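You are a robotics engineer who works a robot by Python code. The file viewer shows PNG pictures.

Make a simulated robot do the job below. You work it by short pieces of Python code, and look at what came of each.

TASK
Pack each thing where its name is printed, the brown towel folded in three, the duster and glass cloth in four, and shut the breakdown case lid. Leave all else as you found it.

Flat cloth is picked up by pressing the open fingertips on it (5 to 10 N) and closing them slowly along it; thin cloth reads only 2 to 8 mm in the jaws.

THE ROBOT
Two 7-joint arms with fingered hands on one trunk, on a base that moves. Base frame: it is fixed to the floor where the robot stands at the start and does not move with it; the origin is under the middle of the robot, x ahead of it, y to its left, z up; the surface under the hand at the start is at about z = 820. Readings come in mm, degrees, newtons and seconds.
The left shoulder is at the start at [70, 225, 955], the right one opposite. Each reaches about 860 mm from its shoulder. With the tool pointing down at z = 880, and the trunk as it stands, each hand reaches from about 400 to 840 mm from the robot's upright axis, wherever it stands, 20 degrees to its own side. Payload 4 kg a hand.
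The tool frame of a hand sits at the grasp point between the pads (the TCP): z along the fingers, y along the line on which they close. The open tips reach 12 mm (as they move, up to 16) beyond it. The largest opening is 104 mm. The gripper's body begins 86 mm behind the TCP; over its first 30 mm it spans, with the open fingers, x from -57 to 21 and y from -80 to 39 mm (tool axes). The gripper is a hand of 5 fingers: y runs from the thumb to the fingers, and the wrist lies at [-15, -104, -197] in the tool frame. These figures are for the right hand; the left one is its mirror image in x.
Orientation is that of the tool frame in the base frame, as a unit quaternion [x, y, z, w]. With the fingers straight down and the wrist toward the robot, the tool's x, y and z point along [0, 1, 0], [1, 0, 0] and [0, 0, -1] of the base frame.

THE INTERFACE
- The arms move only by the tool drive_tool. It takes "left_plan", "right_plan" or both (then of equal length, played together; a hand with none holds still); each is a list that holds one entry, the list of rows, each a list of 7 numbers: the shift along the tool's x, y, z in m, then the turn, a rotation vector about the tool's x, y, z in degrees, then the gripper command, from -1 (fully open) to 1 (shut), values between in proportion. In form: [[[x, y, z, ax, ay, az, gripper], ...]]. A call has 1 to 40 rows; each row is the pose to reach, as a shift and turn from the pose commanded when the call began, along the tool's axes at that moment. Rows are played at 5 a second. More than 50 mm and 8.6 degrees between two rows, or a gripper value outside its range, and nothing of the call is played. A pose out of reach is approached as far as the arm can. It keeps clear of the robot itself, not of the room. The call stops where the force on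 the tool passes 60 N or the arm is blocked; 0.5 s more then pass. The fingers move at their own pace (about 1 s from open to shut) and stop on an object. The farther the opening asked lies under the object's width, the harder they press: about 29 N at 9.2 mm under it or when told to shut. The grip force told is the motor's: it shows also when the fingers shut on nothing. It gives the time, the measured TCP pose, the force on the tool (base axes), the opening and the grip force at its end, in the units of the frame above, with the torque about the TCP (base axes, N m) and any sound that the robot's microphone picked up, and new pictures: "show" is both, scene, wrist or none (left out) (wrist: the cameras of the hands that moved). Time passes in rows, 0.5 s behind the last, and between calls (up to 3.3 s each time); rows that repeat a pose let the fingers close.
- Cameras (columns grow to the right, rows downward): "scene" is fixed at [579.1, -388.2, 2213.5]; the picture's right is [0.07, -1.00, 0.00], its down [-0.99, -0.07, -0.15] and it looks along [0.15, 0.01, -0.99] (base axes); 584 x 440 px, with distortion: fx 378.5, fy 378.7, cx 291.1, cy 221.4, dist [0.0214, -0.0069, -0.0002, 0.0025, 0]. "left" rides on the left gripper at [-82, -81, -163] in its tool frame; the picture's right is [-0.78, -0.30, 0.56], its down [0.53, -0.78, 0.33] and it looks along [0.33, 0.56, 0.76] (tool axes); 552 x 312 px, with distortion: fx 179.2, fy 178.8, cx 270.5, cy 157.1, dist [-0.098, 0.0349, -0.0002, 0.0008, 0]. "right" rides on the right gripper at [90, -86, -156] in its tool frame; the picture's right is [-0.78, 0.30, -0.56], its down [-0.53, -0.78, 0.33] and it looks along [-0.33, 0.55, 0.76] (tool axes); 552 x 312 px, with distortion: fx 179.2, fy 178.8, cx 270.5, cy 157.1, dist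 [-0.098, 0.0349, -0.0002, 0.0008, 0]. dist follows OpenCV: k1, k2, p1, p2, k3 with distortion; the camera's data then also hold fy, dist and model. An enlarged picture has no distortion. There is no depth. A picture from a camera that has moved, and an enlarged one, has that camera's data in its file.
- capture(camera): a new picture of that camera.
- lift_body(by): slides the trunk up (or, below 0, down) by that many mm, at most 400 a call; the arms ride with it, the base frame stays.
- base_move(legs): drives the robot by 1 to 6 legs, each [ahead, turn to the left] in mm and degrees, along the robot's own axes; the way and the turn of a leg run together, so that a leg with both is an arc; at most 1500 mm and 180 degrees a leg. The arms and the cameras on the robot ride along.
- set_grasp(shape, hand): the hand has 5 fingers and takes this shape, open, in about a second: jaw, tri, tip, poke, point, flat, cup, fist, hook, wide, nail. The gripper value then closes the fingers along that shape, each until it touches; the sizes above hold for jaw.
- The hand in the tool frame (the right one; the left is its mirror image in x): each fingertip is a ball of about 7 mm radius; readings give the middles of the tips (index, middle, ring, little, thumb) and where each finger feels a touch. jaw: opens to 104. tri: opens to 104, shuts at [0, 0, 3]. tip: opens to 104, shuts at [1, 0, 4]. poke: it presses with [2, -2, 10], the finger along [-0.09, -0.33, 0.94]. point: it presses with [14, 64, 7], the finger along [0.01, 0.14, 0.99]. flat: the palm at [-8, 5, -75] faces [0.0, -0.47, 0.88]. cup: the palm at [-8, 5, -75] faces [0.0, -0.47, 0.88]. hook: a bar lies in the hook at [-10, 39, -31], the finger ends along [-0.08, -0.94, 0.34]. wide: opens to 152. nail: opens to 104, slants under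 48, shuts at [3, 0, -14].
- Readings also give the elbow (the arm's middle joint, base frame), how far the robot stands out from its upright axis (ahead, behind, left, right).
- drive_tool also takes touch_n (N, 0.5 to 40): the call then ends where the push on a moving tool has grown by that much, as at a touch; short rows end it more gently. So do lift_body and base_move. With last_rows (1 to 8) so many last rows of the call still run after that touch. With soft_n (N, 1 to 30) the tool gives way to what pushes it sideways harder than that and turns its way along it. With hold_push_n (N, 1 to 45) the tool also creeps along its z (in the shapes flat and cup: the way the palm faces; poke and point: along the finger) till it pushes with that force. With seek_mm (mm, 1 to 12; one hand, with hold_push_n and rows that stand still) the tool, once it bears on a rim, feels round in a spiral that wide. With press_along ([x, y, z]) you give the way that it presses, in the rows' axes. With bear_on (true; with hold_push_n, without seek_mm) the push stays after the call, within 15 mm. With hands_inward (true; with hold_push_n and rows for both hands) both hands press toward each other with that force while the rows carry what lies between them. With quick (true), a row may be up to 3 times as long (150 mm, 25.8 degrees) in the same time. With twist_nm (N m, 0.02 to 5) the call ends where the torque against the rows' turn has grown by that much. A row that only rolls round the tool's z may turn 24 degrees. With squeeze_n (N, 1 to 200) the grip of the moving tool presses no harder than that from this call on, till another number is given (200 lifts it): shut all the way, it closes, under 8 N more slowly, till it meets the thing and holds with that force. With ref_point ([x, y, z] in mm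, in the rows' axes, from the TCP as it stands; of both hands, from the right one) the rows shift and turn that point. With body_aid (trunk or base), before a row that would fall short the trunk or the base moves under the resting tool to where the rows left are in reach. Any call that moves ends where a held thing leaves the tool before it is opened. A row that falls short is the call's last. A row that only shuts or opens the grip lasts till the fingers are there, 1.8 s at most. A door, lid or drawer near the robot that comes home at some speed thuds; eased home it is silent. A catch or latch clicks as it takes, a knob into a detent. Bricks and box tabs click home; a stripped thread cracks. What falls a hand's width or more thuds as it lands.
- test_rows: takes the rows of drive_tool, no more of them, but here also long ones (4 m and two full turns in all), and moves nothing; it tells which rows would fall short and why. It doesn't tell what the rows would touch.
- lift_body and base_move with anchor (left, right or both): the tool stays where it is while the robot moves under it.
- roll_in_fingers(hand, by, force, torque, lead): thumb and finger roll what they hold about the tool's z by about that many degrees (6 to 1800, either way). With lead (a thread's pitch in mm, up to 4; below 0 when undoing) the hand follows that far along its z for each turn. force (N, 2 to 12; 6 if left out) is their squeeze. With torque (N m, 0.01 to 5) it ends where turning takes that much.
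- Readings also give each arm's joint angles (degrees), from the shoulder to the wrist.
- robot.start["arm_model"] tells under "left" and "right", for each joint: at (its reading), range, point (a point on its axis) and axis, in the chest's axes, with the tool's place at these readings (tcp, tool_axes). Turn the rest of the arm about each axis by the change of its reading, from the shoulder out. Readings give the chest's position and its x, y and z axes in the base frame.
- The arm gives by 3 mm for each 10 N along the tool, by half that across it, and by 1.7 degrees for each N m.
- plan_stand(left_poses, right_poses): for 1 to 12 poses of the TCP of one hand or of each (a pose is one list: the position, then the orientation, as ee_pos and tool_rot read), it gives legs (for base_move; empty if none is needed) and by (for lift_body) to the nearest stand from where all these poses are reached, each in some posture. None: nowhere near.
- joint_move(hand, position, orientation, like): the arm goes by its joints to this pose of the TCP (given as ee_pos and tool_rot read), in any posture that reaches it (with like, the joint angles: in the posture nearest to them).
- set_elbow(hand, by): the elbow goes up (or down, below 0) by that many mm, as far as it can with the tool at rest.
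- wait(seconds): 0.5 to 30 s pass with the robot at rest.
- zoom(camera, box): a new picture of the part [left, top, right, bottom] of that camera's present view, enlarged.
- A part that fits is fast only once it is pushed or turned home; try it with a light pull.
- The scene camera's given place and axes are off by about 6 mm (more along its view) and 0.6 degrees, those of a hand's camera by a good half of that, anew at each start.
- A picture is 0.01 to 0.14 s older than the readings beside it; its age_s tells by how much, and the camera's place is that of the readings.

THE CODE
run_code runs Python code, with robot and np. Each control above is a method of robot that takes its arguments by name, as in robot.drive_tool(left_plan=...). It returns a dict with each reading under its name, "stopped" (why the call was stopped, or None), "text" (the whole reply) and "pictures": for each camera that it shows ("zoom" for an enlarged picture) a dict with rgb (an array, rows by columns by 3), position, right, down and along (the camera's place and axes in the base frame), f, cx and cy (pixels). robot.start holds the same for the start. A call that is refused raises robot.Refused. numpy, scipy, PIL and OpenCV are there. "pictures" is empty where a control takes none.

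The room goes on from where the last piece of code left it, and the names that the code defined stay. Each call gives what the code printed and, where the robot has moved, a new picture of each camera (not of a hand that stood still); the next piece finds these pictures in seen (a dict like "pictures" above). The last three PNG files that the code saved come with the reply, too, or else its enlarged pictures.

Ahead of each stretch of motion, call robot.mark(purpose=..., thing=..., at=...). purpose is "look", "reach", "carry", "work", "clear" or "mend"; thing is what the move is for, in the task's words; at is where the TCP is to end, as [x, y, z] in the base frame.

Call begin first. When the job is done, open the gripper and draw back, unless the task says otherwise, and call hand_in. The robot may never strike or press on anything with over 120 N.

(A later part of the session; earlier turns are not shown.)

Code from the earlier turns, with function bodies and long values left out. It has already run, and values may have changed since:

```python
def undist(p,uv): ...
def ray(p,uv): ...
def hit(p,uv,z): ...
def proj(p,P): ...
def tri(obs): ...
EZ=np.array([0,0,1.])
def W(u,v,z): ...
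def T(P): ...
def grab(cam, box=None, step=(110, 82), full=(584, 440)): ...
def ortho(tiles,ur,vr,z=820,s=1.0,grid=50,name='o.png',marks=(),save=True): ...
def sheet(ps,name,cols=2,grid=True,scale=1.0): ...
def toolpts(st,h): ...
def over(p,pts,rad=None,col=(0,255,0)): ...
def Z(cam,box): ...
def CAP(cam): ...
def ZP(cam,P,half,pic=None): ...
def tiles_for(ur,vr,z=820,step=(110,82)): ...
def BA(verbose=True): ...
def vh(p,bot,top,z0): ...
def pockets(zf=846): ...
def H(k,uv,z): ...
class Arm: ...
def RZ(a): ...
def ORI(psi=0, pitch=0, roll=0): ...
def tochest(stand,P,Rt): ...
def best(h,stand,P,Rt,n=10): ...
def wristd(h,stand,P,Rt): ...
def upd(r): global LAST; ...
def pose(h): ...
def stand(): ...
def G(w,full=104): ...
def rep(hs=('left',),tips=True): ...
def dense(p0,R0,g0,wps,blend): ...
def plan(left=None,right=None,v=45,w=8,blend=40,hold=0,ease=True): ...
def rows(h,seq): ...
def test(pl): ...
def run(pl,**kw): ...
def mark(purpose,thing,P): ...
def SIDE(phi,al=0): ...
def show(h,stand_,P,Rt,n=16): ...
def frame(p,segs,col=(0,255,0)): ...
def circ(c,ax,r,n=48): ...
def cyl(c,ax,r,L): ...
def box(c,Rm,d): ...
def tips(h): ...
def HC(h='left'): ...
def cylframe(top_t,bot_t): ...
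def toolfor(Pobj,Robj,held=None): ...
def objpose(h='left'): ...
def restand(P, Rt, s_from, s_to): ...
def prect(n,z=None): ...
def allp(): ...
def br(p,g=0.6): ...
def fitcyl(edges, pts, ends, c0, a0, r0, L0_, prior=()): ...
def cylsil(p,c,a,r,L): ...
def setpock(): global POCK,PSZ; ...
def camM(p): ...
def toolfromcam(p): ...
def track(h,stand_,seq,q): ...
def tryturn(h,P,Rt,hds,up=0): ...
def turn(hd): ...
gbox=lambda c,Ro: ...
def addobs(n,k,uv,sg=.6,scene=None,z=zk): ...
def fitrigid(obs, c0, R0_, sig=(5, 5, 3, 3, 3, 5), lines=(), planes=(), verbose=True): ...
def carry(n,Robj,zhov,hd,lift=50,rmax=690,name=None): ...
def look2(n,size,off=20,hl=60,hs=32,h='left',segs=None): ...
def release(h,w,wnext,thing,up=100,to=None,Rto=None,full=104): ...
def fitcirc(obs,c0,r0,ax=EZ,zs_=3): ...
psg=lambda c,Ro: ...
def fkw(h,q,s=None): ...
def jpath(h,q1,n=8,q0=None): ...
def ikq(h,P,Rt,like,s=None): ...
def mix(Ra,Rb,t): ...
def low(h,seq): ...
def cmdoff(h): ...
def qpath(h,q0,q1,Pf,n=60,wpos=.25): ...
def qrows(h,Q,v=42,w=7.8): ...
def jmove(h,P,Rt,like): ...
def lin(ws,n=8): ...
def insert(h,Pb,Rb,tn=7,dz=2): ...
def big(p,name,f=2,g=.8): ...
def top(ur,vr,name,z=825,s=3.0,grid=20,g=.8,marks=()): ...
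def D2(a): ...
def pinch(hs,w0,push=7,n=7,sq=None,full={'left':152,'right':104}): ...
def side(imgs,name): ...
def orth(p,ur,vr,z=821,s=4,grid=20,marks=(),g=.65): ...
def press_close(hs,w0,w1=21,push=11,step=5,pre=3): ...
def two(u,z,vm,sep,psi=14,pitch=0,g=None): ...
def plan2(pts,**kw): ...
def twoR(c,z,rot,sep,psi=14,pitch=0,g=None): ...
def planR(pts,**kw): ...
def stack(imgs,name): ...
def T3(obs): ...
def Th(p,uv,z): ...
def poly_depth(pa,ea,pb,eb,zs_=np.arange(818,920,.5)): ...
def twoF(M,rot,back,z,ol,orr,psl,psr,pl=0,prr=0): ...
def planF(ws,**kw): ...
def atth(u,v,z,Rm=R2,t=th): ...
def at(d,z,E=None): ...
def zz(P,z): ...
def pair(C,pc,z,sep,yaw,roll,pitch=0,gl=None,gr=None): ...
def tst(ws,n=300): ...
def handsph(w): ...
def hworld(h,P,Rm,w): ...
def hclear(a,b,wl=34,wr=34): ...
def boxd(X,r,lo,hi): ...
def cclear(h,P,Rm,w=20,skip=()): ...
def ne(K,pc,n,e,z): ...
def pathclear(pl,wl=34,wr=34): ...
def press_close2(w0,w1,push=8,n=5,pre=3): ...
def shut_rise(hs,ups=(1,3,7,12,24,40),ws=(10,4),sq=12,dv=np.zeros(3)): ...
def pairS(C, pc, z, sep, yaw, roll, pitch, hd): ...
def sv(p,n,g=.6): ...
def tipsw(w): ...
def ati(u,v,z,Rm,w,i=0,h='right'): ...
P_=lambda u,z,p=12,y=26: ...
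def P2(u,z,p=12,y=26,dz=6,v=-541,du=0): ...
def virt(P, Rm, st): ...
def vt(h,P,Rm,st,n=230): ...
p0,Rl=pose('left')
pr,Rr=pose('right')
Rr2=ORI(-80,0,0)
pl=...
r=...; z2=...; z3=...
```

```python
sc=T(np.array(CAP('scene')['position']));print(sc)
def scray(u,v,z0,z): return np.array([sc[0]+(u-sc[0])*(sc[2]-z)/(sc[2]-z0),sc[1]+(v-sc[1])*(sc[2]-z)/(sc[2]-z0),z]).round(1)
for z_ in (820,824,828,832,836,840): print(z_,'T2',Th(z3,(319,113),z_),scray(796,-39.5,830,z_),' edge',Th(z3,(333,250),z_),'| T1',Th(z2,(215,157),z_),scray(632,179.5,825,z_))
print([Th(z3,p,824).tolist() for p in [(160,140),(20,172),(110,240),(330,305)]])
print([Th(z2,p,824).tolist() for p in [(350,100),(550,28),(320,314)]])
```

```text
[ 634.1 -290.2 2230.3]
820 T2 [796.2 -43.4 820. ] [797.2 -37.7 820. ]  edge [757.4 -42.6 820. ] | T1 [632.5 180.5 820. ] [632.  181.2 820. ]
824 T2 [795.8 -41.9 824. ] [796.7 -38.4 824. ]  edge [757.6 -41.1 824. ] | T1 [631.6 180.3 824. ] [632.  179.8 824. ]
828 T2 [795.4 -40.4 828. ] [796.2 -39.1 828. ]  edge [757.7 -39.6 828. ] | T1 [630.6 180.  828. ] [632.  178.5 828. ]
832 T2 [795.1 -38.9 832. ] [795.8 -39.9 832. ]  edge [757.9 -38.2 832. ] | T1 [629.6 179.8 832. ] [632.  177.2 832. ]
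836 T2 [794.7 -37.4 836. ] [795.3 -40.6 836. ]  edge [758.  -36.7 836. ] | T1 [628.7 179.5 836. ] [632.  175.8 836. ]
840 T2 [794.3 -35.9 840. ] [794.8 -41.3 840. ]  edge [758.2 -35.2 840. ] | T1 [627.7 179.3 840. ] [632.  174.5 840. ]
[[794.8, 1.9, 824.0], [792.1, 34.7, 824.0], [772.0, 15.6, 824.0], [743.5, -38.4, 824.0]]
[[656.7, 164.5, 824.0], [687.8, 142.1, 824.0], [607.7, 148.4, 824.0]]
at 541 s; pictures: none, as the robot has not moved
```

```python
Rr=ORI(-40,-3,0)
tipT2=np.array([795.5,-39.5]);d=np.array([np.cos(np.radians(-40)),np.sin(np.radians(-40))])
th_=tipT2-d*34
g=ati(th_[0],th_[1],833.5,Rr,32,4,'right');print([T(g[0]+Rr@t).round().tolist() for t in tipsw(32)],T(g[0]))
pl=plan(right=[(g[0]+EZ*30,Rr,g[2]),g],v=[35,12],blend=10);r=test(pl)
if 'every row' in r['text']:
    mark('reach','brown towel',g[0]);r=run(pl)
    r=press_close(('right',),32,14,push=7,step=4,pre=3)
    rep(('right',))
    z3=ZP('right',W(788,-33,830),32);sv(z3,'r.png',.7)
    z4=ZP('left',W(788,-33,830),16);sv(z4,'l.png',.7)
```

```text
[[810.0, -44.0, 830.0], [799.0, -57.0, 830.0], [789.0, -69.0, 834.0], [781.0, -83.0, 846.0], [769.0, -18.0, 834.0]] [787.9 -33.2 835.5]
7 rows: every row is in reach
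right fingertips at the last pose, as now bent (base frame): [[794.0, -176.0, 830.0], [781.0, -187.0, 830.0], [769.0, -199.0, 834.0], [759.0, -210.0, 846.0], [754.0, -139.0, 834.0]]
t 545.7 stopped: None stand [159.8, -278.6, 35.1, 1184.3]
right uvz [787.6 -32.3 831.2] psi -39.9 z [-0.03, 0.04, -1.0] F [-1.8 -0.8  7.4] w 12.1 gf 1.8 q [87, 8, -118, 55, 75, -84, 128] elb [633.0, -258.0, 1159.0]
   tips [[6.0, 10.0, 2.9], [-11.1, 12.3, 2.6], [-28.1, 8.6, 0.3], [-42.5, 11.1, -12.3], [-0.1, -7.3, 1.5]]
    left_mean force [1.34, -0.92, -0.2]
    right_mean force [-2.07, 0.17, 5.57]
    right_touch [[10.1, 9.7, 11.2], None, None, None, None]
    right joints allow a turn about the tool's z of [30.0, -90.0]
at 546 s; pictures: scene, right, r.png, l.png
```

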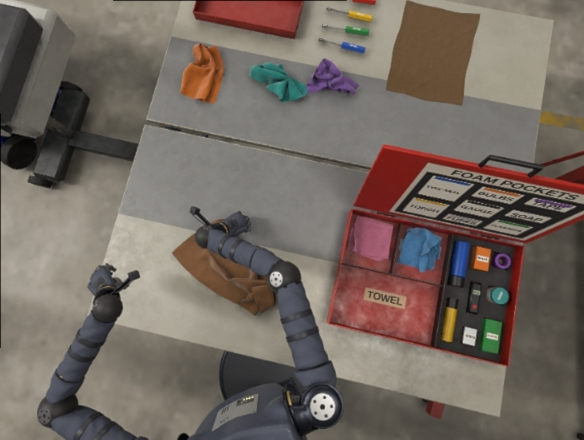

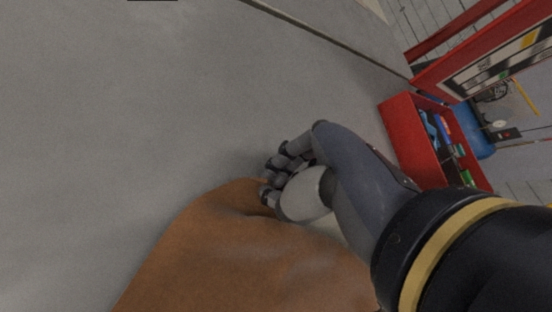

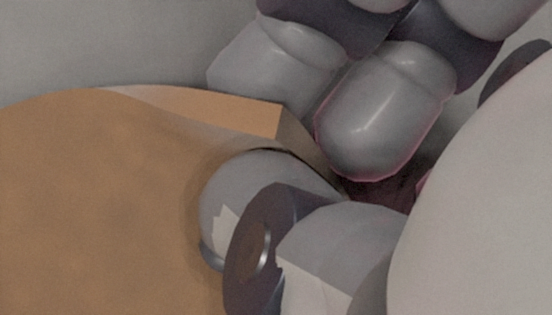

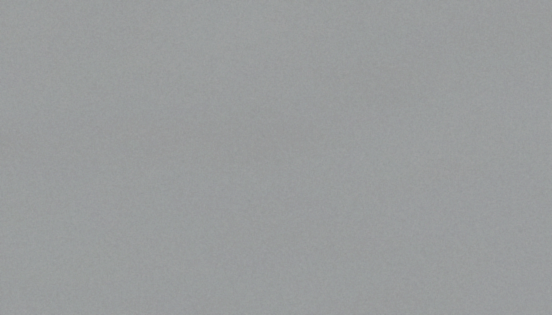

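```python
def toolpt(h,pic,uv,y):
    p,Rm=pose(h);o=np.array(pic['position'],float);dd=hit(pic,uv,800)-o
    o2=Rm.T@(o-p);d2=Rm.T@dd;return (o2+d2*(y-o2[1])/d2[1]).round(1)
for y in (-2,1,4): print(y,toolpt('right',z3,(277,140),y),toolpt('right',z3,(281,104),y+4),toolpt('right',z3,(105,88),y+4))
print([np.round(proj(z3,t)).tolist() for t in tips('right')])
```

```text
-2 [ 5.8 -2.  -8.8] [ 7.3  2.  -9.6] [21.3  2.  11.5]
1 [ 2.9  1.  -3.1] [ 4.6  5.  -4.2] [19.2  5.  17.7]
4 [0.1 4.  2.6] [2.  8.  1.2] [17.1  8.  23.8]
[[255.0, 79.0], [361.0, 127.0], [459.0, 208.0], [603.0, 225.0], [255.0, 217.0]]
at 546 s; pictures: none, as the robot has not moved
```

```python
ix=T(tips('right')[0]);print(ix)
def R_(p): return ORI(-40,p,0)
u_,v_=ix[0],ix[1]
pl={'right':[ati(u_,v_,828.5,R_(-10),13),ati(u_,v_,828.5,R_(-15),17),ati(u_,v_,828.5,R_(-14),24),ati(u_,v_,828.5,R_(-10),29),ati(u_,v_,828,R_(-4),29)]}
r=test(pl);r=run(pl)
p,Rm=pose('right');yv=Rm[:,1]*[1,1,0]
pl={'right':[(p,Rm,G(29,104))]*2+[(p+yv*(29-w_)/2,Rm,G(w_,104)) for w_ in (25,21,17,13)]}
r=run(pl,hold_push_n=7)
rep(('right',))
z3=ZP('right',pose('right')[0],32);sv(z3,'r.png',.7)
```

```text
[799.  -34.1 827.9]
5 rows: every row is in reach
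right fingertips at the last pose, as now bent (base frame): [[775.0, -154.0, 825.0], [764.0, -167.0, 825.0], [749.0, -175.0, 829.0], [739.0, -187.0, 840.0], [760.0, -145.0, 828.0]]
t 548.9 stopped: None stand [159.8, -278.4, 35.1, 1184.3]
right uvz [783.6 -28.5 830.8] psi -40.0 z [-0.06, 0.05, -1.0] F [-4.7  0.9  5.6] w 16.1 gf 13.5 q [86, 8, -116, 55, 75, -84, 127] elb [633.0, -259.0, 1155.0]
   tips [[5.2, 10.6, 1.7], [-11.0, 11.9, 2.1], [-27.9, 13.2, 0.5], [-42.2, 14.4, -11.5], [1.9, -4.1, -1.2]]
    right_touch [[9.9, 11.0, 9.7], None, None, None, None]
    right joints allow a turn about the tool's z of [30.0, -90.0]
at 549 s; pictures: scene, right, r.png
```

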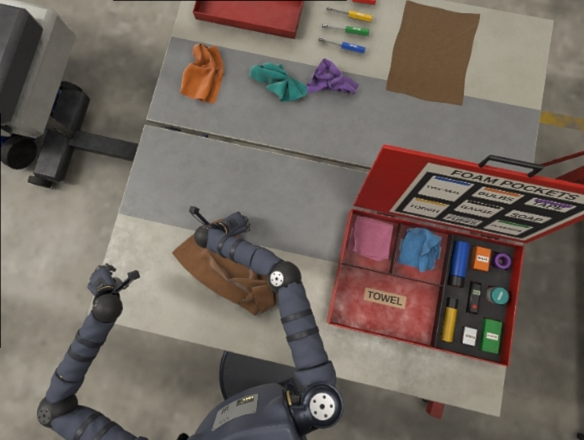

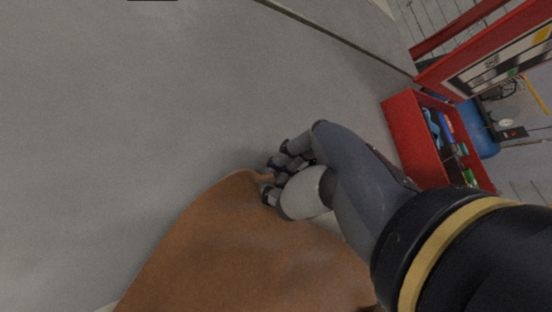

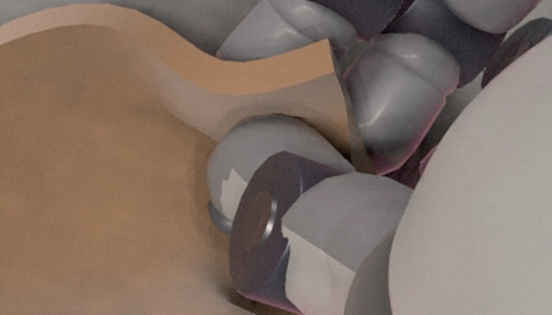

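```python
mark('carry','brown towel',W(775,-48,895))
r=shut_rise(('right',),ups=(1,3,7,13),ws=(9,4),sq=14)
rep(('right',))
Rl=ORI(96,-4,0);dl=np.array([np.cos(np.radians(96)),np.sin(np.radians(96))]);thl=np.array([632,180])-dl*36
gl=ati(thl[0],thl[1],833.5,Rl,34,4,'left')
pl=plan(right=[(W(783,-35,865),ORI(-15,0,5),1.0),(W(775,-48,895),ORI(37,5,20),1.0)],left=[(W(560,230,975),ORI(72,0,0),G(40,152)),(gl[0]+EZ*45,Rl,gl[2])],v=[25,30],w=8,blend=15)
print(len(pl['left']),pathclear(pl,40,5));r=test(pl)
if 'every row' in r['text'] and pathclear(pl,40,5)[0]>5:
    r=run(pl);rep(('left','right'))
    z3=ZP('right',pose('right')[0],50);sv(z3,'r.png',.7)
    z2=ZP('left',W(637,170,825),40);sv(z2,'l.png',.7)
```

```text
t 550.4 stopped: None stand [160.9, -278.2, 35.1, 1184.2]
right uvz [785.  -29.9 840.1] psi -40.0 z [-0.06, 0.04, -1.0] F [-1.7  0.5 -0.5] w 8.4 gf 14.4 q [87, 9, -116, 56, 75, -86, 126] elb [636.0, -263.0, 1161.0]
   tips [[6.7, 12.4, 3.7], [-11.4, 9.0, 3.6], [-27.0, 6.7, -0.2], [-43.4, 8.7, -12.6], [1.9, -3.0, 0.6]]
    right joints allow a turn about the tool's z of [30.0, -90.0]
12 (np.float64(68.6), 5)
12 rows: every row is in reach
left fingertips at the last pose, as now bent (base frame): [[660.0, 96.0, 873.0], [643.0, 97.0, 873.0], [626.0, 98.0, 877.0], [611.0, 101.0, 889.0], [650.0, 32.0, 879.0]]
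right fingertips at the last pose, as now bent (base frame): [[764.0, -160.0, 894.0], [769.0, -176.0, 889.0], [775.0, -191.0, 886.0], [785.0, -207.0, 892.0], [753.0, -172.0, 895.0]]
t 554.0 stopped: None stand [161.0, -278.3, 35.1, 1183.6]
left uvz [633.5 168.8 879.9] psi 95.8 z [0.0, -0.07, -1.0] F [ 1.1 -0.1 -0.7] w 35.3 gf 0.1 q [71, 9, -74, 64, 36, -104, 108] elb [326.0, 152.0, 1079.0]
   tips [[-6.2, 24.9, 3.5], [11.2, 24.4, 3.7], [26.8, 26.0, -0.4], [42.6, 26.5, -11.9], [-0.5, -25.2, 2.8]]
right uvz [773.9 -47.4 894.6] psi 36.8 z [-0.14, 0.32, -0.94] F [-0.9 -0.  -1.1] w 4.0 gf 14.2 q [100, 43, -126, 95, 49, -24, 89] elb [675.0, -452.0, 1215.0]
   tips [[4.6, 12.1, 3.6], [-10.6, 7.0, 2.9], [-26.6, 4.9, 0.3], [-43.4, 7.2, -12.4], [1.6, -2.5, 0.7]]
    left joints allow a turn about the tool's z of [170.0, -40.0]
    right joints allow a turn about the tool's z of [150.0, -120.0]
at 555 s; pictures: scene, right, left, r.png, l.png
```

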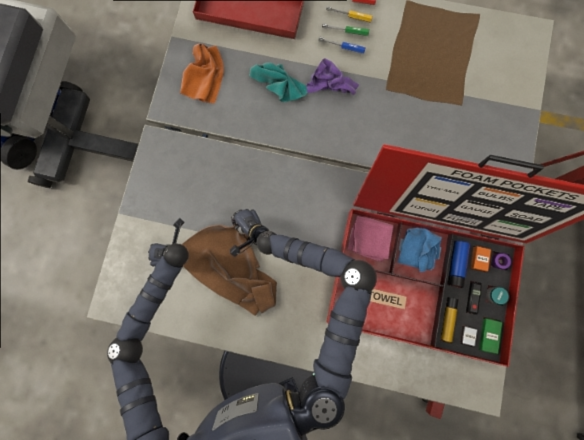

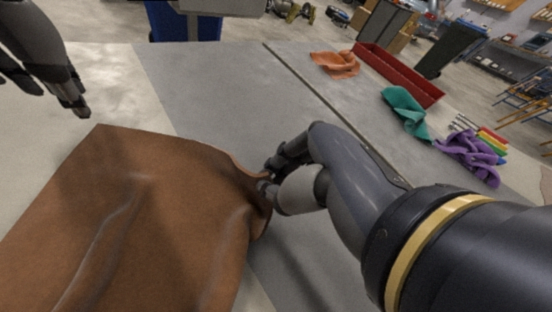

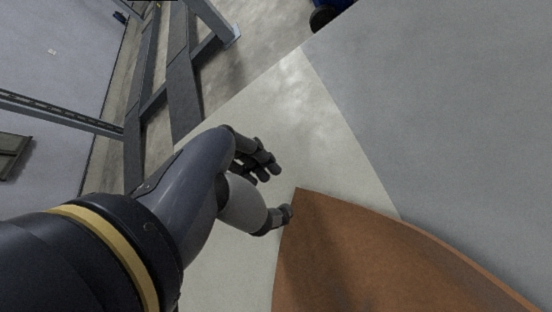

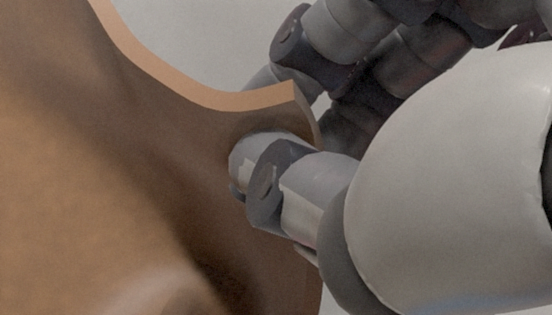

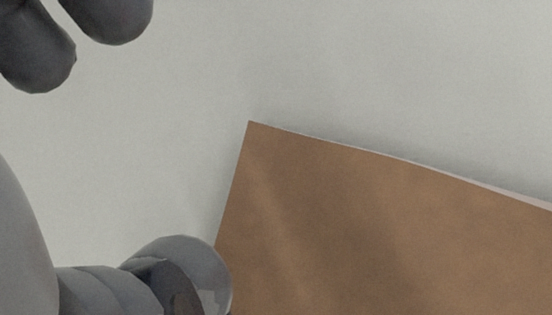

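```python
for y in (1,4,7): print(y,toolpt('right',z3,(294,98),y),toolpt('right',z3,(292,80),y+4),toolpt('right',z3,(222,110),y),toolpt('right',z3,(319,148),y))
b=HC('right')
print(Th(z2,(249,121),824),Th(z2,(420,170),824),Th(z2,(216,244),824),T3([(z2,(249,121)),(b,(98,124))]))
```

```text
1 [ 11.8   1.  -20.9] [ 12.7   5.  -19.2] [16.5  1.  -2. ] [ -2.2   1.  -10. ]
4 [  9.4   4.  -15.8] [ 10.3   8.  -14.2] [14.2  4.   3.8] [-5.2  4.  -4.5]
7 [  6.9   7.  -10.6] [ 8.  11.  -9.3] [11.9  7.   9.6] [-8.2  7.   1.1]
[634.  178.7 824. ] [662.5 157.  824. ] [618.8 158.7 824. ] (array([634.9, 178.8, 822. ]), array([1.5, 1.5]))
at 555 s; pictures: none, as the robot has not moved
```

```python
Rl=ORI(97,-4,0);dl=np.array([np.cos(np.radians(97)),np.sin(np.radians(97))]);thl=np.array([634.5,178.7])-dl*40
gl=ati(thl[0],thl[1],833.5,Rl,36,4,'left');print([T(gl[0]+Rl@(t*[-1,1,1])).round().tolist() for t in tipsw(36)])
pl=plan(left=[(gl[0]+EZ*15,Rl,gl[2]),gl],v=[25,10],blend=5);r=test(pl)
if 'every row' in r['text']:
    mark('reach','brown towel',gl[0]);r=run(pl)
    r=press_close(('left',),36,16,push=7,step=4,pre=3)
    rep(('left',))
    z2=ZP('left',pose('left')[0],32);sv(z2,'l.png',.7)
    z3=ZP('right',pose('left')[0],16);sv(z3,'r.png',.7)
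```

```text
[[639.0, 191.0, 829.0], [622.0, 189.0, 829.0], [606.0, 187.0, 833.0], [591.0, 188.0, 845.0], [639.0, 139.0, 834.0]]
4 rows: every row is in reach
left fingertips at the last pose, as now bent (base frame): [[661.0, 84.0, 829.0], [644.0, 84.0, 829.0], [628.0, 86.0, 833.0], [613.0, 89.0, 845.0], [653.0, 35.0, 833.0]]
t 558.7 stopped: None stand [160.3, -278.9, 35.1, 1182.7]
left uvz [636.7 165.1 831.1] psi 97.1 z [0.01, -0.06, -1.0] F [0.6 0.7 4.8] w 15.2 gf 6.7 q [68, 6, -77, 59, 35, -99, 111] elb [329.0, 136.0, 1061.0]
   tips [[-6.2, 11.0, 1.9], [11.2, 12.6, 2.4], [27.4, 10.8, 0.0], [42.5, 13.1, -11.7], [-1.1, -4.7, 0.0]]
    left_mean force [1.51, 1.4, 5.31]
    left_touch [[-10.1, 11.1, 10.3], None, None, None, None]
    right_mean force [-1.5, 0.72, 0.41]
    left joints allow a turn about the tool's z of [160.0, -30.0]
at 559 s; pictures: scene, left, l.png, r.png
```

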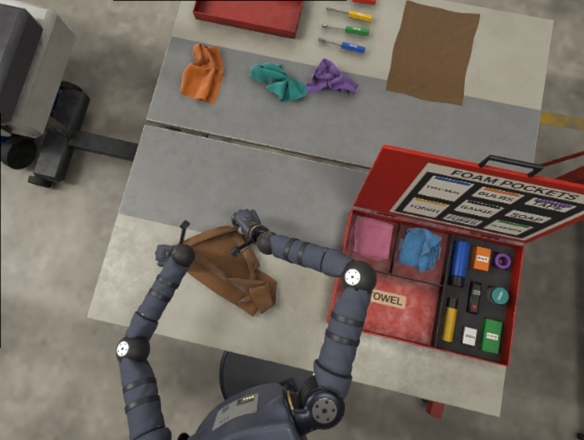

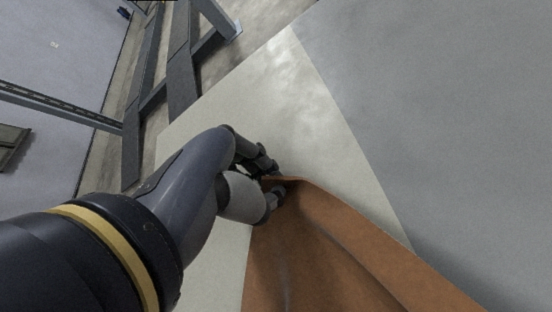

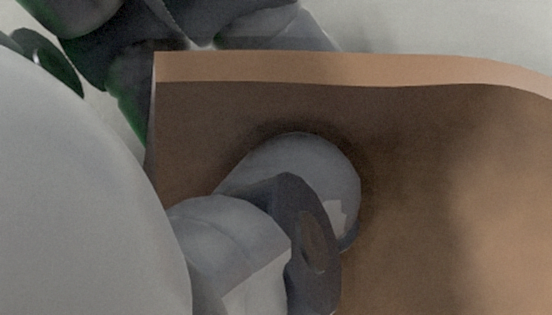

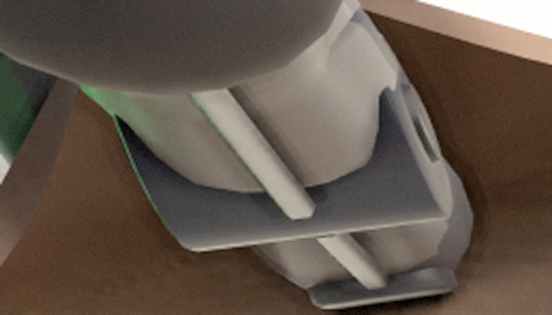

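```python
mark('carry','brown towel',W(620,160,900))
r=shut_rise(('left',),ups=(1,3,7,13),ws=(9,4),sq=14)
rep(('left',))
def tw(c,pc,z,sep=268,yaw=0,roll=25,pitch=8,dz=0):
    a_,b_=pair(c,pc,z,sep,yaw,roll,pitch);return (a_[0]-EZ*dz/2,a_[1],1.0),(b_[0]+EZ*dz/2,b_[1],1.0)
w1=tw((690,60),37,935,262,0,24,5)
pl=plan(left=[(W(628,163,875),ORI(72,0,-8),1.0),w1[0]],right=[(W(773,-47,905),ORI(37,5,21),1.0),w1[1]],v=[20,25],w=8,blend=15)
print(len(pl['left']),pathclear(pl,5,5));r=test(pl)
if 'every row' in r['text'] and pathclear(pl,5,5)[0]>5:
    r=run(pl);rep(('left','right'))
    z3=ZP('right',pose('right')[0],40);sv(z3,'r.png',.7)
    z2=ZP('left',pose('left')[0],40);sv(z2,'l.png',.7)
    z1=ZP('scene',W(640,0,880),60);sv(z1,'s.png',.7)
```

```text
t 560.0 stopped: None stand [161.0, -278.5, 35.1, 1182.7]
left uvz [636.3 165.4 840.7] psi 97.1 z [0.01, -0.06, -1.0] F [ 0.  -0.9 -1.6] w 10.5 gf 13.7 q [68, 7, -77, 60, 35, -100, 111] elb [330.0, 139.0, 1064.0]
   tips [[-5.6, 10.7, 3.1], [11.1, 10.0, 2.7], [26.6, 8.1, 0.0], [41.8, 9.8, -12.1], [-1.1, -4.7, 0.0]]
    left joints allow a turn about the tool's z of [160.0, -30.0]
10 (np.float64(99.4), 0)
10 rows: every row is in reach
left fingertips at the last pose, as now bent (base frame): [[642.0, 63.0, 935.0], [634.0, 76.0, 929.0], [625.0, 89.0, 924.0], [618.0, 106.0, 929.0], [625.0, 60.0, 935.0]]
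right fingertips at the last pose, as now bent (base frame): [[759.0, -157.0, 935.0], [763.0, -173.0, 929.0], [768.0, -187.0, 925.0], [779.0, -204.0, 929.0], [748.0, -168.0, 935.0]]
t 563.1 stopped: None stand [161.0, -278.2, 35.1, 1183.2]
left uvz [611.  164.2 935.1] psi 37.4 z [0.31, -0.28, -0.91] F [ 1.9 -1.   0. ] w 10.2 gf 14.0 q [66, 43, -73, 101, 45, -54, 73] elb [161.0, 253.0, 1086.0]
   tips [[-6.2, 11.9, 2.5], [11.1, 10.0, 2.7], [27.8, 6.7, -0.7], [41.5, 9.9, -11.5], [-1.3, -3.3, -0.3]]
right uvz [768.9 -44.5 935. ] psi 37.3 z [-0.19, 0.37, -0.91] F [-2.5 -0.4 -1.8] w 3.7 gf 14.4 q [103, 46, -124, 97, 61, -23, 80] elb [671.0, -468.0, 1228.0]
   tips [[4.6, 12.1, 3.6], [-10.6, 7.0, 2.9], [-26.6, 4.9, 0.3], [-43.4, 7.2, -12.4], [1.6, -2.5, 0.7]]
    left joints allow a turn about the tool's z of [30.0, -140.0]
    right joints allow a turn about the tool's z of [160.0, -120.0]
at 563 s; pictures: scene, right, left, r.png, l.png, s.png
```

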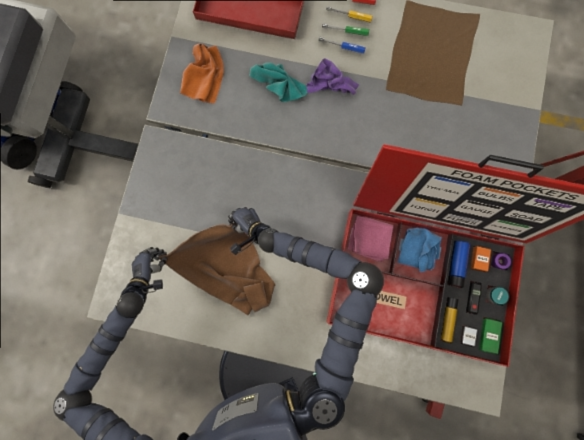

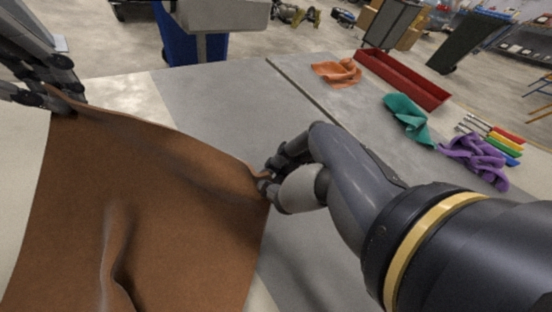

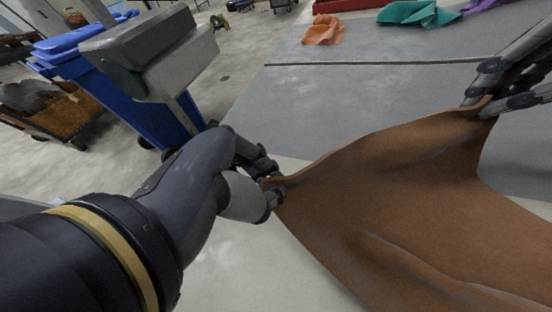

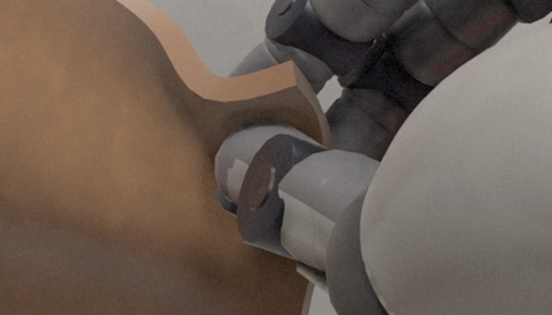

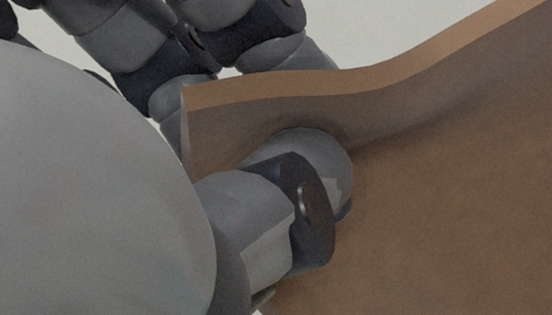

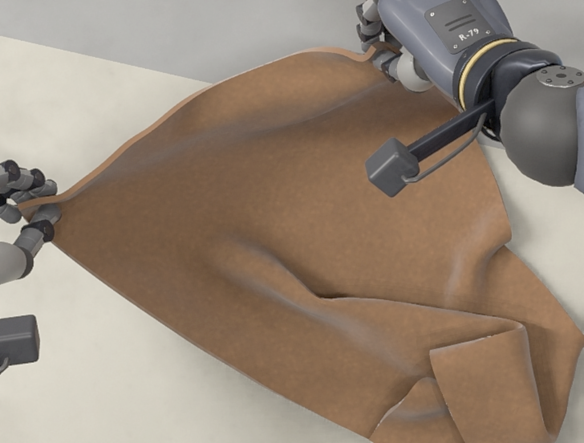

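```python
ws=[tw((650,45),36,1030,268,0,24,8),tw((605,32),35,1150,268,0,24,12)]
pl=planF(ws,v=30,blend=30);r=test(pl)
if 'every row' in r['text']:
    mark('carry','brown towel',ws[-1][0][0]+EZ*225);r=run(pl)
    if not r.get('stopped'): r=upd(robot.lift_body(by=225))
    rep(('left','right'))
    a=HC('left');b=HC('right');big(a,'l.png',2,.7);big(b,'r.png',2,.7)
    z1=ZP('scene',W(605,32,1200),70);sv(z1,'s.png',.7)
```

```text
10 rows: every row is in reach
left fingertips at the last pose, as now bent (base frame): [[557.0, 54.0, 1152.0], [550.0, 69.0, 1146.0], [541.0, 82.0, 1140.0], [534.0, 99.0, 1146.0], [541.0, 52.0, 1150.0]]
right fingertips at the last pose, as now bent (base frame): [[668.0, -176.0, 1151.0], [671.0, -191.0, 1144.0], [677.0, -206.0, 1140.0], [686.0, -223.0, 1145.0], [656.0, -186.0, 1149.0]]
t 569.3 stopped: None stand [161.4, -278.1, 35.1, 1408.3]
left uvz [ 528.1  142.6 1373.9] psi 34.5 z [0.38, -0.23, -0.89] F [2.1 0.1 1.3] w 7.8 gf 13.8 q [86, 55, -63, 120, 65, -71, 71] elb [108.0, 276.0, 1404.0]
   tips [[-4.9, 12.4, 5.0], [9.8, 8.1, 2.2], [26.6, 6.6, -0.8], [41.5, 8.1, -12.0], [-2.2, -3.7, 0.8]]
right uvz [ 681.6  -77.1 1373.5] psi 34.6 z [-0.08, 0.44, -0.89] F [-2.5  0.1 -2. ] w 3.4 gf 14.0 q [130, 55, -115, 121, 72, -47, 84] elb [629.0, -543.0, 1532.0]
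   tips [[4.6, 12.1, 3.6], [-10.6, 7.0, 2.9], [-26.6, 4.9, 0.3], [-43.4, 7.2, -12.4], [1.6, -2.5, 0.7]]
at 572 s; pictures: scene, right, left, l.png, r.png, s.png
```

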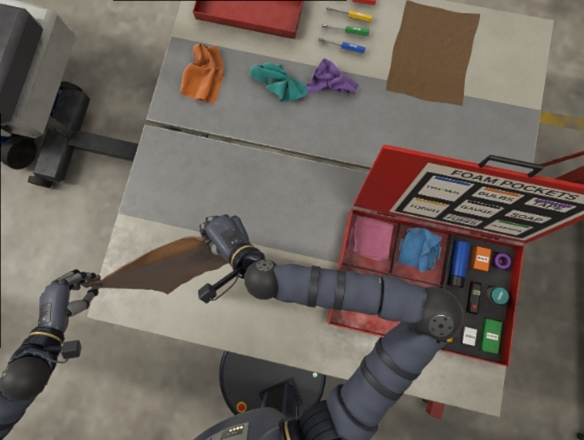

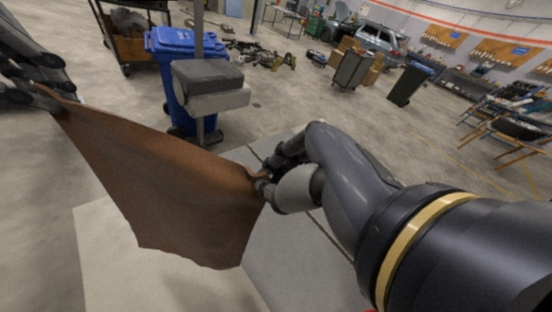

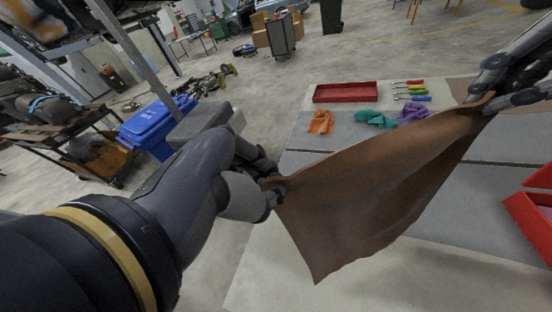

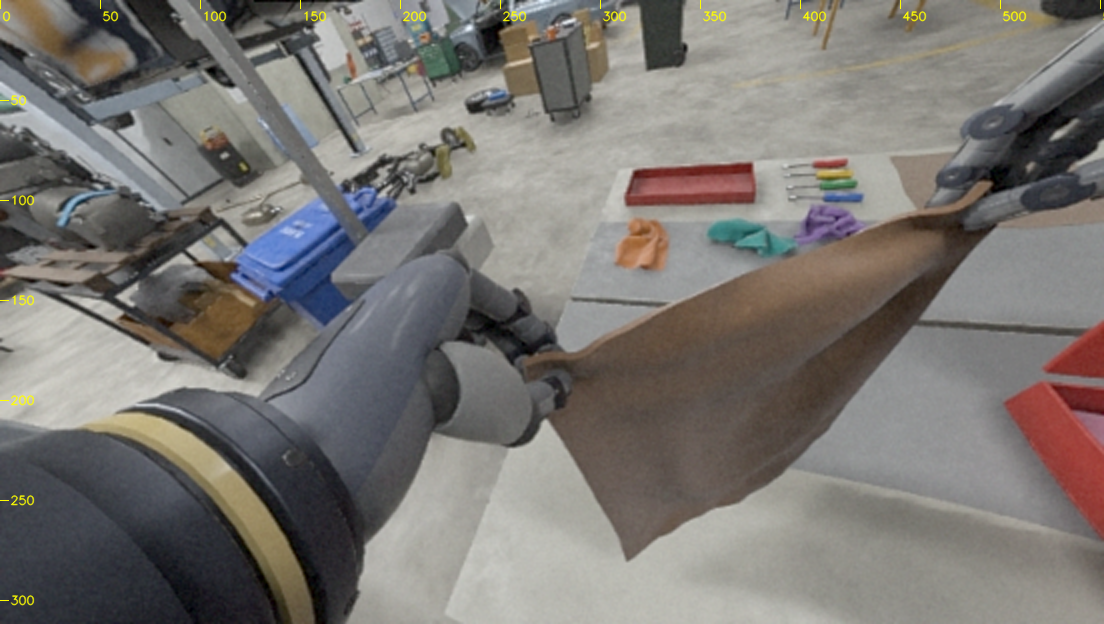

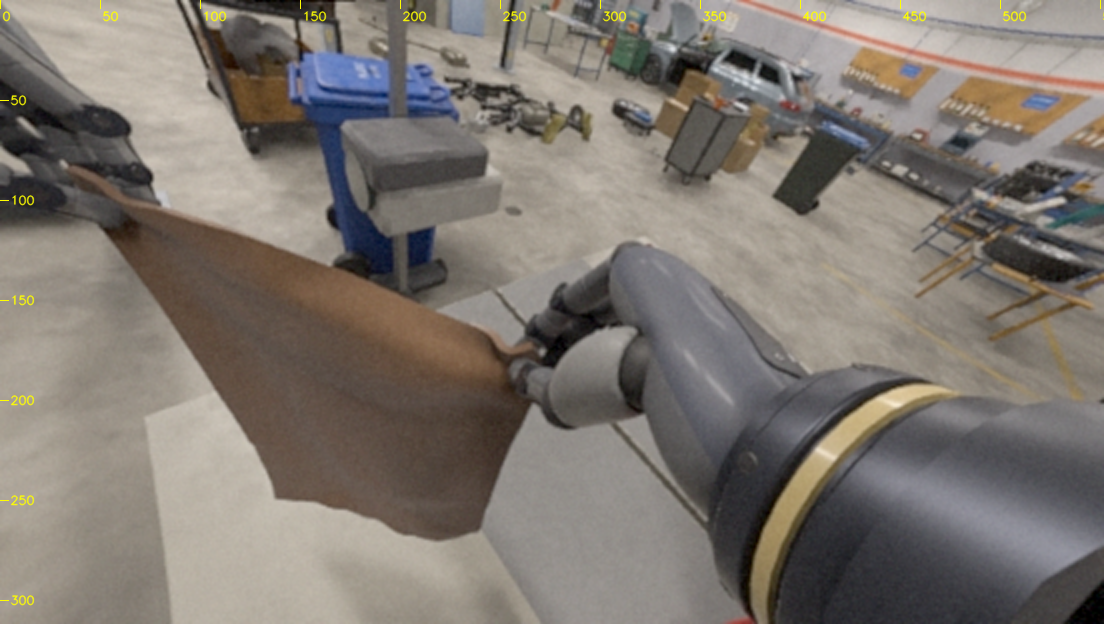

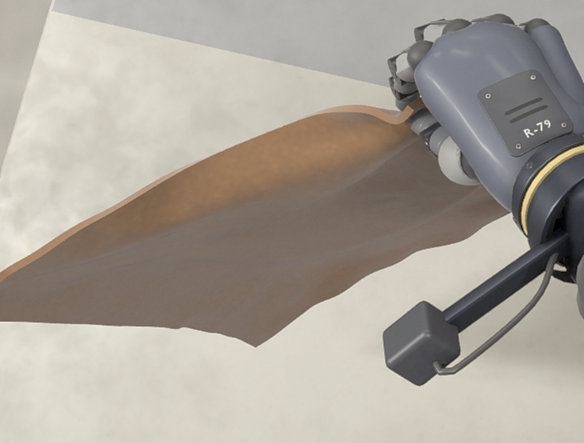

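```python
print('left bottom',T3([(a,(314,279.5)),(b,(137,248.5)),(z1,(255,346))]))
z2=Z('left',[370,170,450,250]);z3=Z('right',[200,230,270,285]);sv(z2,'l.png');sv(z3,'r.png')
z4=ZP('right',pose('right')[0],40);sv(z4,'s.png',.7)
print([Th(b,(241,264.5),z_).tolist() for z_ in (880,900,920,940)])
```

```text
left bottom (array([497.2, 121.5, 929. ]), array([8.7, 7.3, 1.8]))
[[721.9, -87.6, 880.0], [717.6, -89.2, 900.0], [713.4, -90.8, 920.0], [709.1, -92.5, 940.0]]
at 572 s; pictures: l.png, r.png, s.png
```

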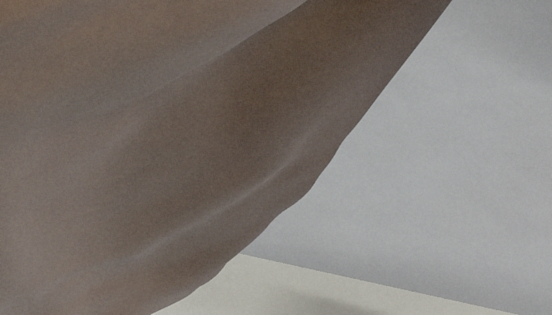

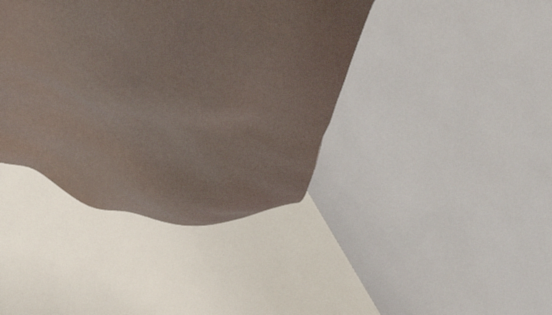

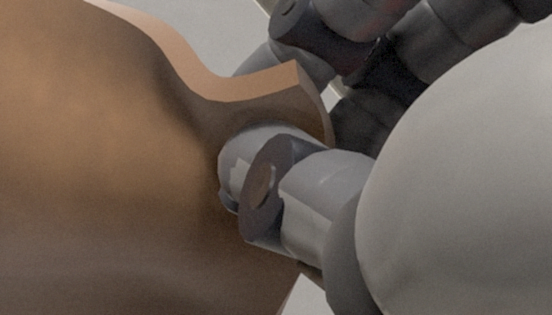

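```python
mark('carry','brown towel',W(700,-466,1374))
s0=stand()
r=upd(robot.base_move(legs=[[0,float(90-s0[2])],[float(-600-s0[1]),0],[0,-90.0]]))
print(r.get('stopped'),r['text'][-200:])
rep(('left','right'))
a=HC('left');b=HC('right');big(a,'l.png',2,.7);big(b,'r.png',2,.7)
z1=ZP('scene',W(680,-600,1000),70);sv(z1,'s.png',.7)
```

```text
None heading: [61.4, -607.5, -8.0]
stands out: [590.0, 270.0, 560.0, 560.0]
chest position: [63.5, -608.3, 1408.3]
chest axes: [[0.9902, -0.1399, -0.0002], [0.1399, 0.9902, -0.0002], [0.0002, 0.0001, 1.0]]
t 580.7 stopped: None stand [161.0, -590.0, 1.3, 1408.3]
left uvz [ 700.  -444.6 1374.9] psi 0.7 z [0.19, -0.41, -0.89] F [ 2.  -1.8  0.5] w 7.8 gf 14.2 q [86, 55, -62, 120, 66, -71, 71] elb [425.0, -101.0, 1404.0]
   tips [[-4.9, 12.4, 5.0], [10.6, 7.6, 2.3], [26.6, 6.6, -0.8], [41.5, 8.1, -12.0], [-2.2, -3.7, 0.8]]
right uvz [ 704.5 -712.8 1374. ] psi 0.9 z [0.19, 0.41, -0.89] F [-1.7  1.1 -0.2] w 3.7 gf 13.4 q [130, 56, -115, 121, 72, -47, 84] elb [402.0, -1072.0, 1531.0]
   tips [[6.6, 12.4, 4.2], [-11.2, 7.8, 2.0], [-27.1, 3.3, 1.6], [-43.4, 7.2, -12.4], [1.6, -2.5, 0.7]]
at 582 s; pictures: scene, right, left, l.png, r.png, s.png
```

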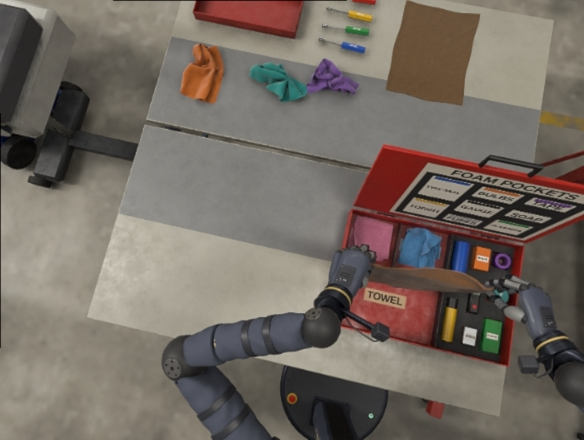

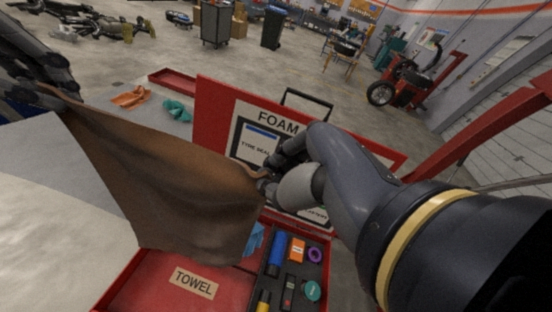

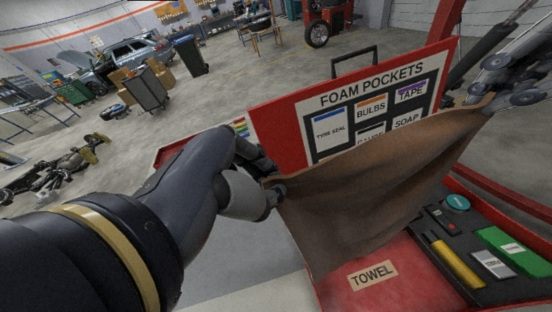

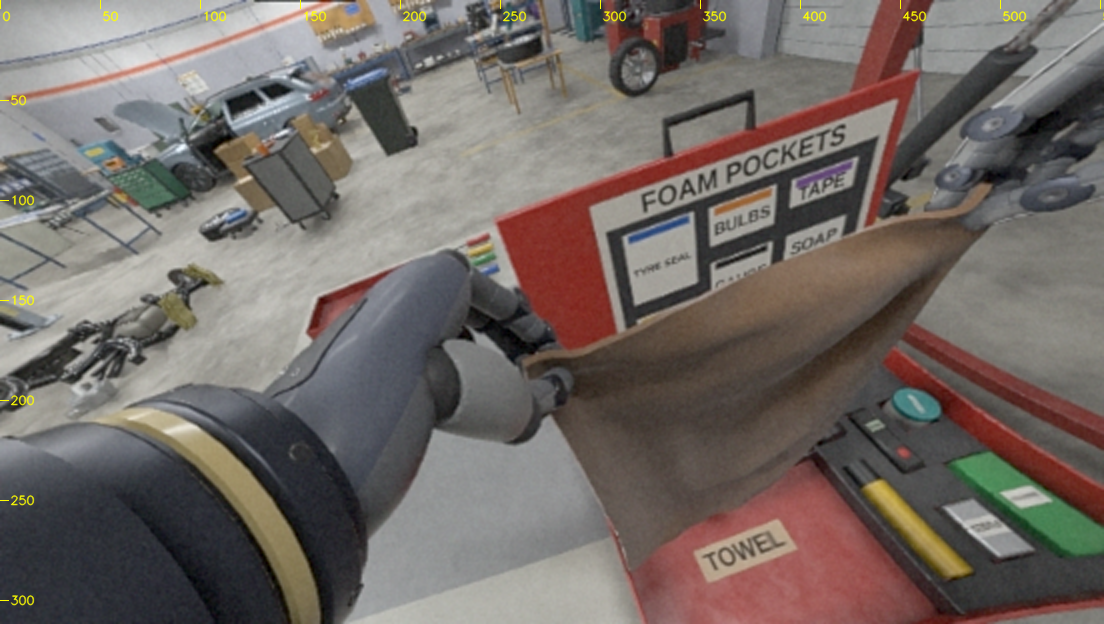

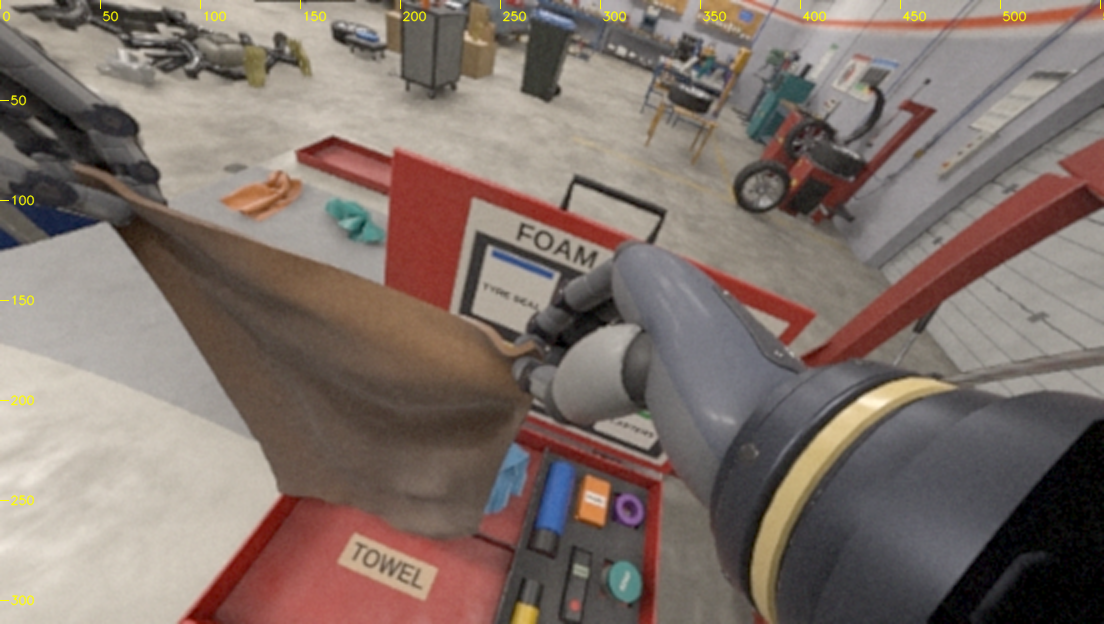

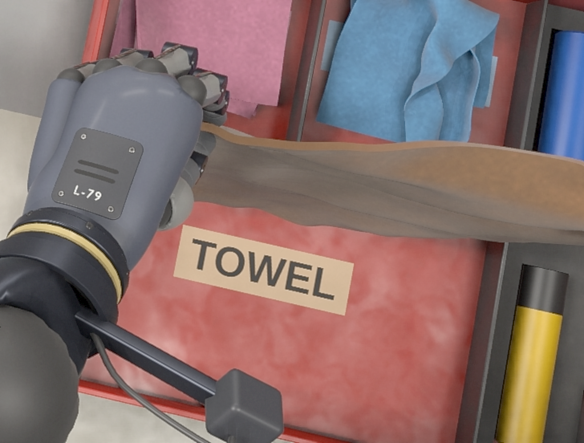

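```python
z2=Z('left',[295,235,375,300]);z3=Z('right',[120,215,260,285]);sv(z2,'l.png');sv(z3,'r.png')
z5=Z('left',[360,185,450,260]);sv(z5,'s.png')
print('left bottom',T3([(a,(314.5,283)),(b,(139.5,245.5))]))
print([Th(b,(238,265),z_).tolist() for z_ in (900,920,940)])
```

```text
left bottom (array([ 664.1, -443.2,  919.6]), array([0.1, 0.1]))
[[723.3, -734.1, 900.0], [718.8, -733.3, 920.0], [714.4, -732.5, 940.0]]
at 582 s; pictures: l.png, r.png, s.png
```

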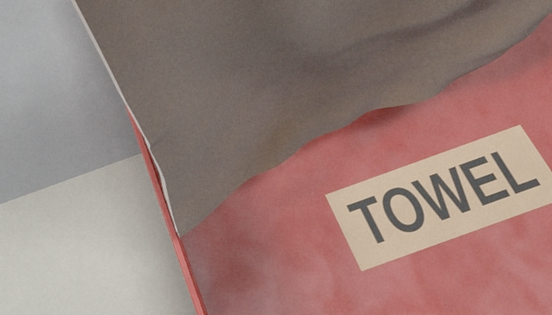

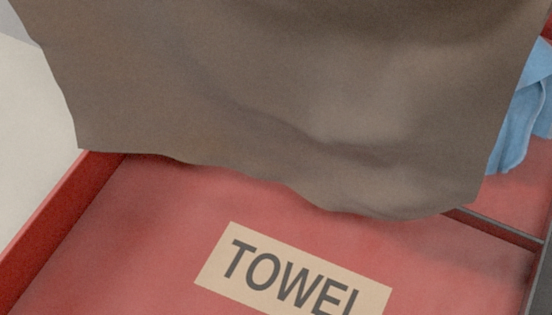

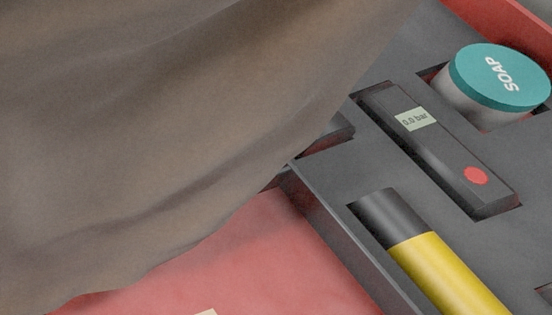

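```python
wsA=[tw((562,-617),-8,1374,268,0,24,0)]
plA=planF(wsA,v=25);r=test(plA)
DZ=70
def up(ws,d): return [((a_[0]+EZ*d,a_[1],a_[2]),(b_[0]+EZ*d,b_[1],b_[2])) for a_,b_ in ws]
wsB=[tw((547,-617),-8,1298,268,0,24,0),tw((562,-617),-8,1282,268,0,24,0),tw((592,-617),-6,1260,268,0,24,2),tw((640,-618),-3,1211,268,0,24,5),tw((712,-619),0,1135,268,0,22,8)]
wsC=[tw((630,-620),0,1052,268,0,18,8),tw((555,-621),0,978,268,0,14,5)]
wsD=[tw((625,-623),0,915,266,0,8,0),tw((690,-625),0,872,264,0,2,-12)]
r=tst(wsA+up(wsB+wsC+wsD,DZ),500)
for w in wsC[-1:]+wsD: print(cclear('left',*w[0][:2],8),cclear('right',*w[1][:2],4),cclear('left',*w[0][:2],30),cclear('right',*w[1][:2],30))
```

```text
8 rows: every row is in reach
left fingertips at the last pose, as now bent (base frame): [[504.0, -582.0, 1372.0], [505.0, -567.0, 1368.0], [508.0, -551.0, 1363.0], [515.0, -533.0, 1368.0], [491.0, -574.0, 1374.0]]
right fingertips at the last pose, as now bent (base frame): [[428.0, -825.0, 1373.0], [420.0, -839.0, 1367.0], [411.0, -853.0, 1363.0], [408.0, -873.0, 1368.0], [413.0, -826.0, 1374.0]]
    right hand would fall short: row 2, 3 (row 2: joint 4 at its end (1 is at the shoulder); short by 16.0 mm and 0.0 degrees; another posture of the arm reaches the last pose; with body_aid the robot looks for a place from which the rows are in reach) | 
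('leftwall', 71.4) ('nearwall', 74.9) ('nearwall', 70.4) ('nearwall', 70.4)
('leftwall', 18.1) ('foam', 39.6) ('leftwall', 18.1) ('foam', 39.6)
('leftwall', 3.6) ('foam', 4.7) ('divU', 0.7) ('divU', 0.7)
at 582 s; pictures: scene
```

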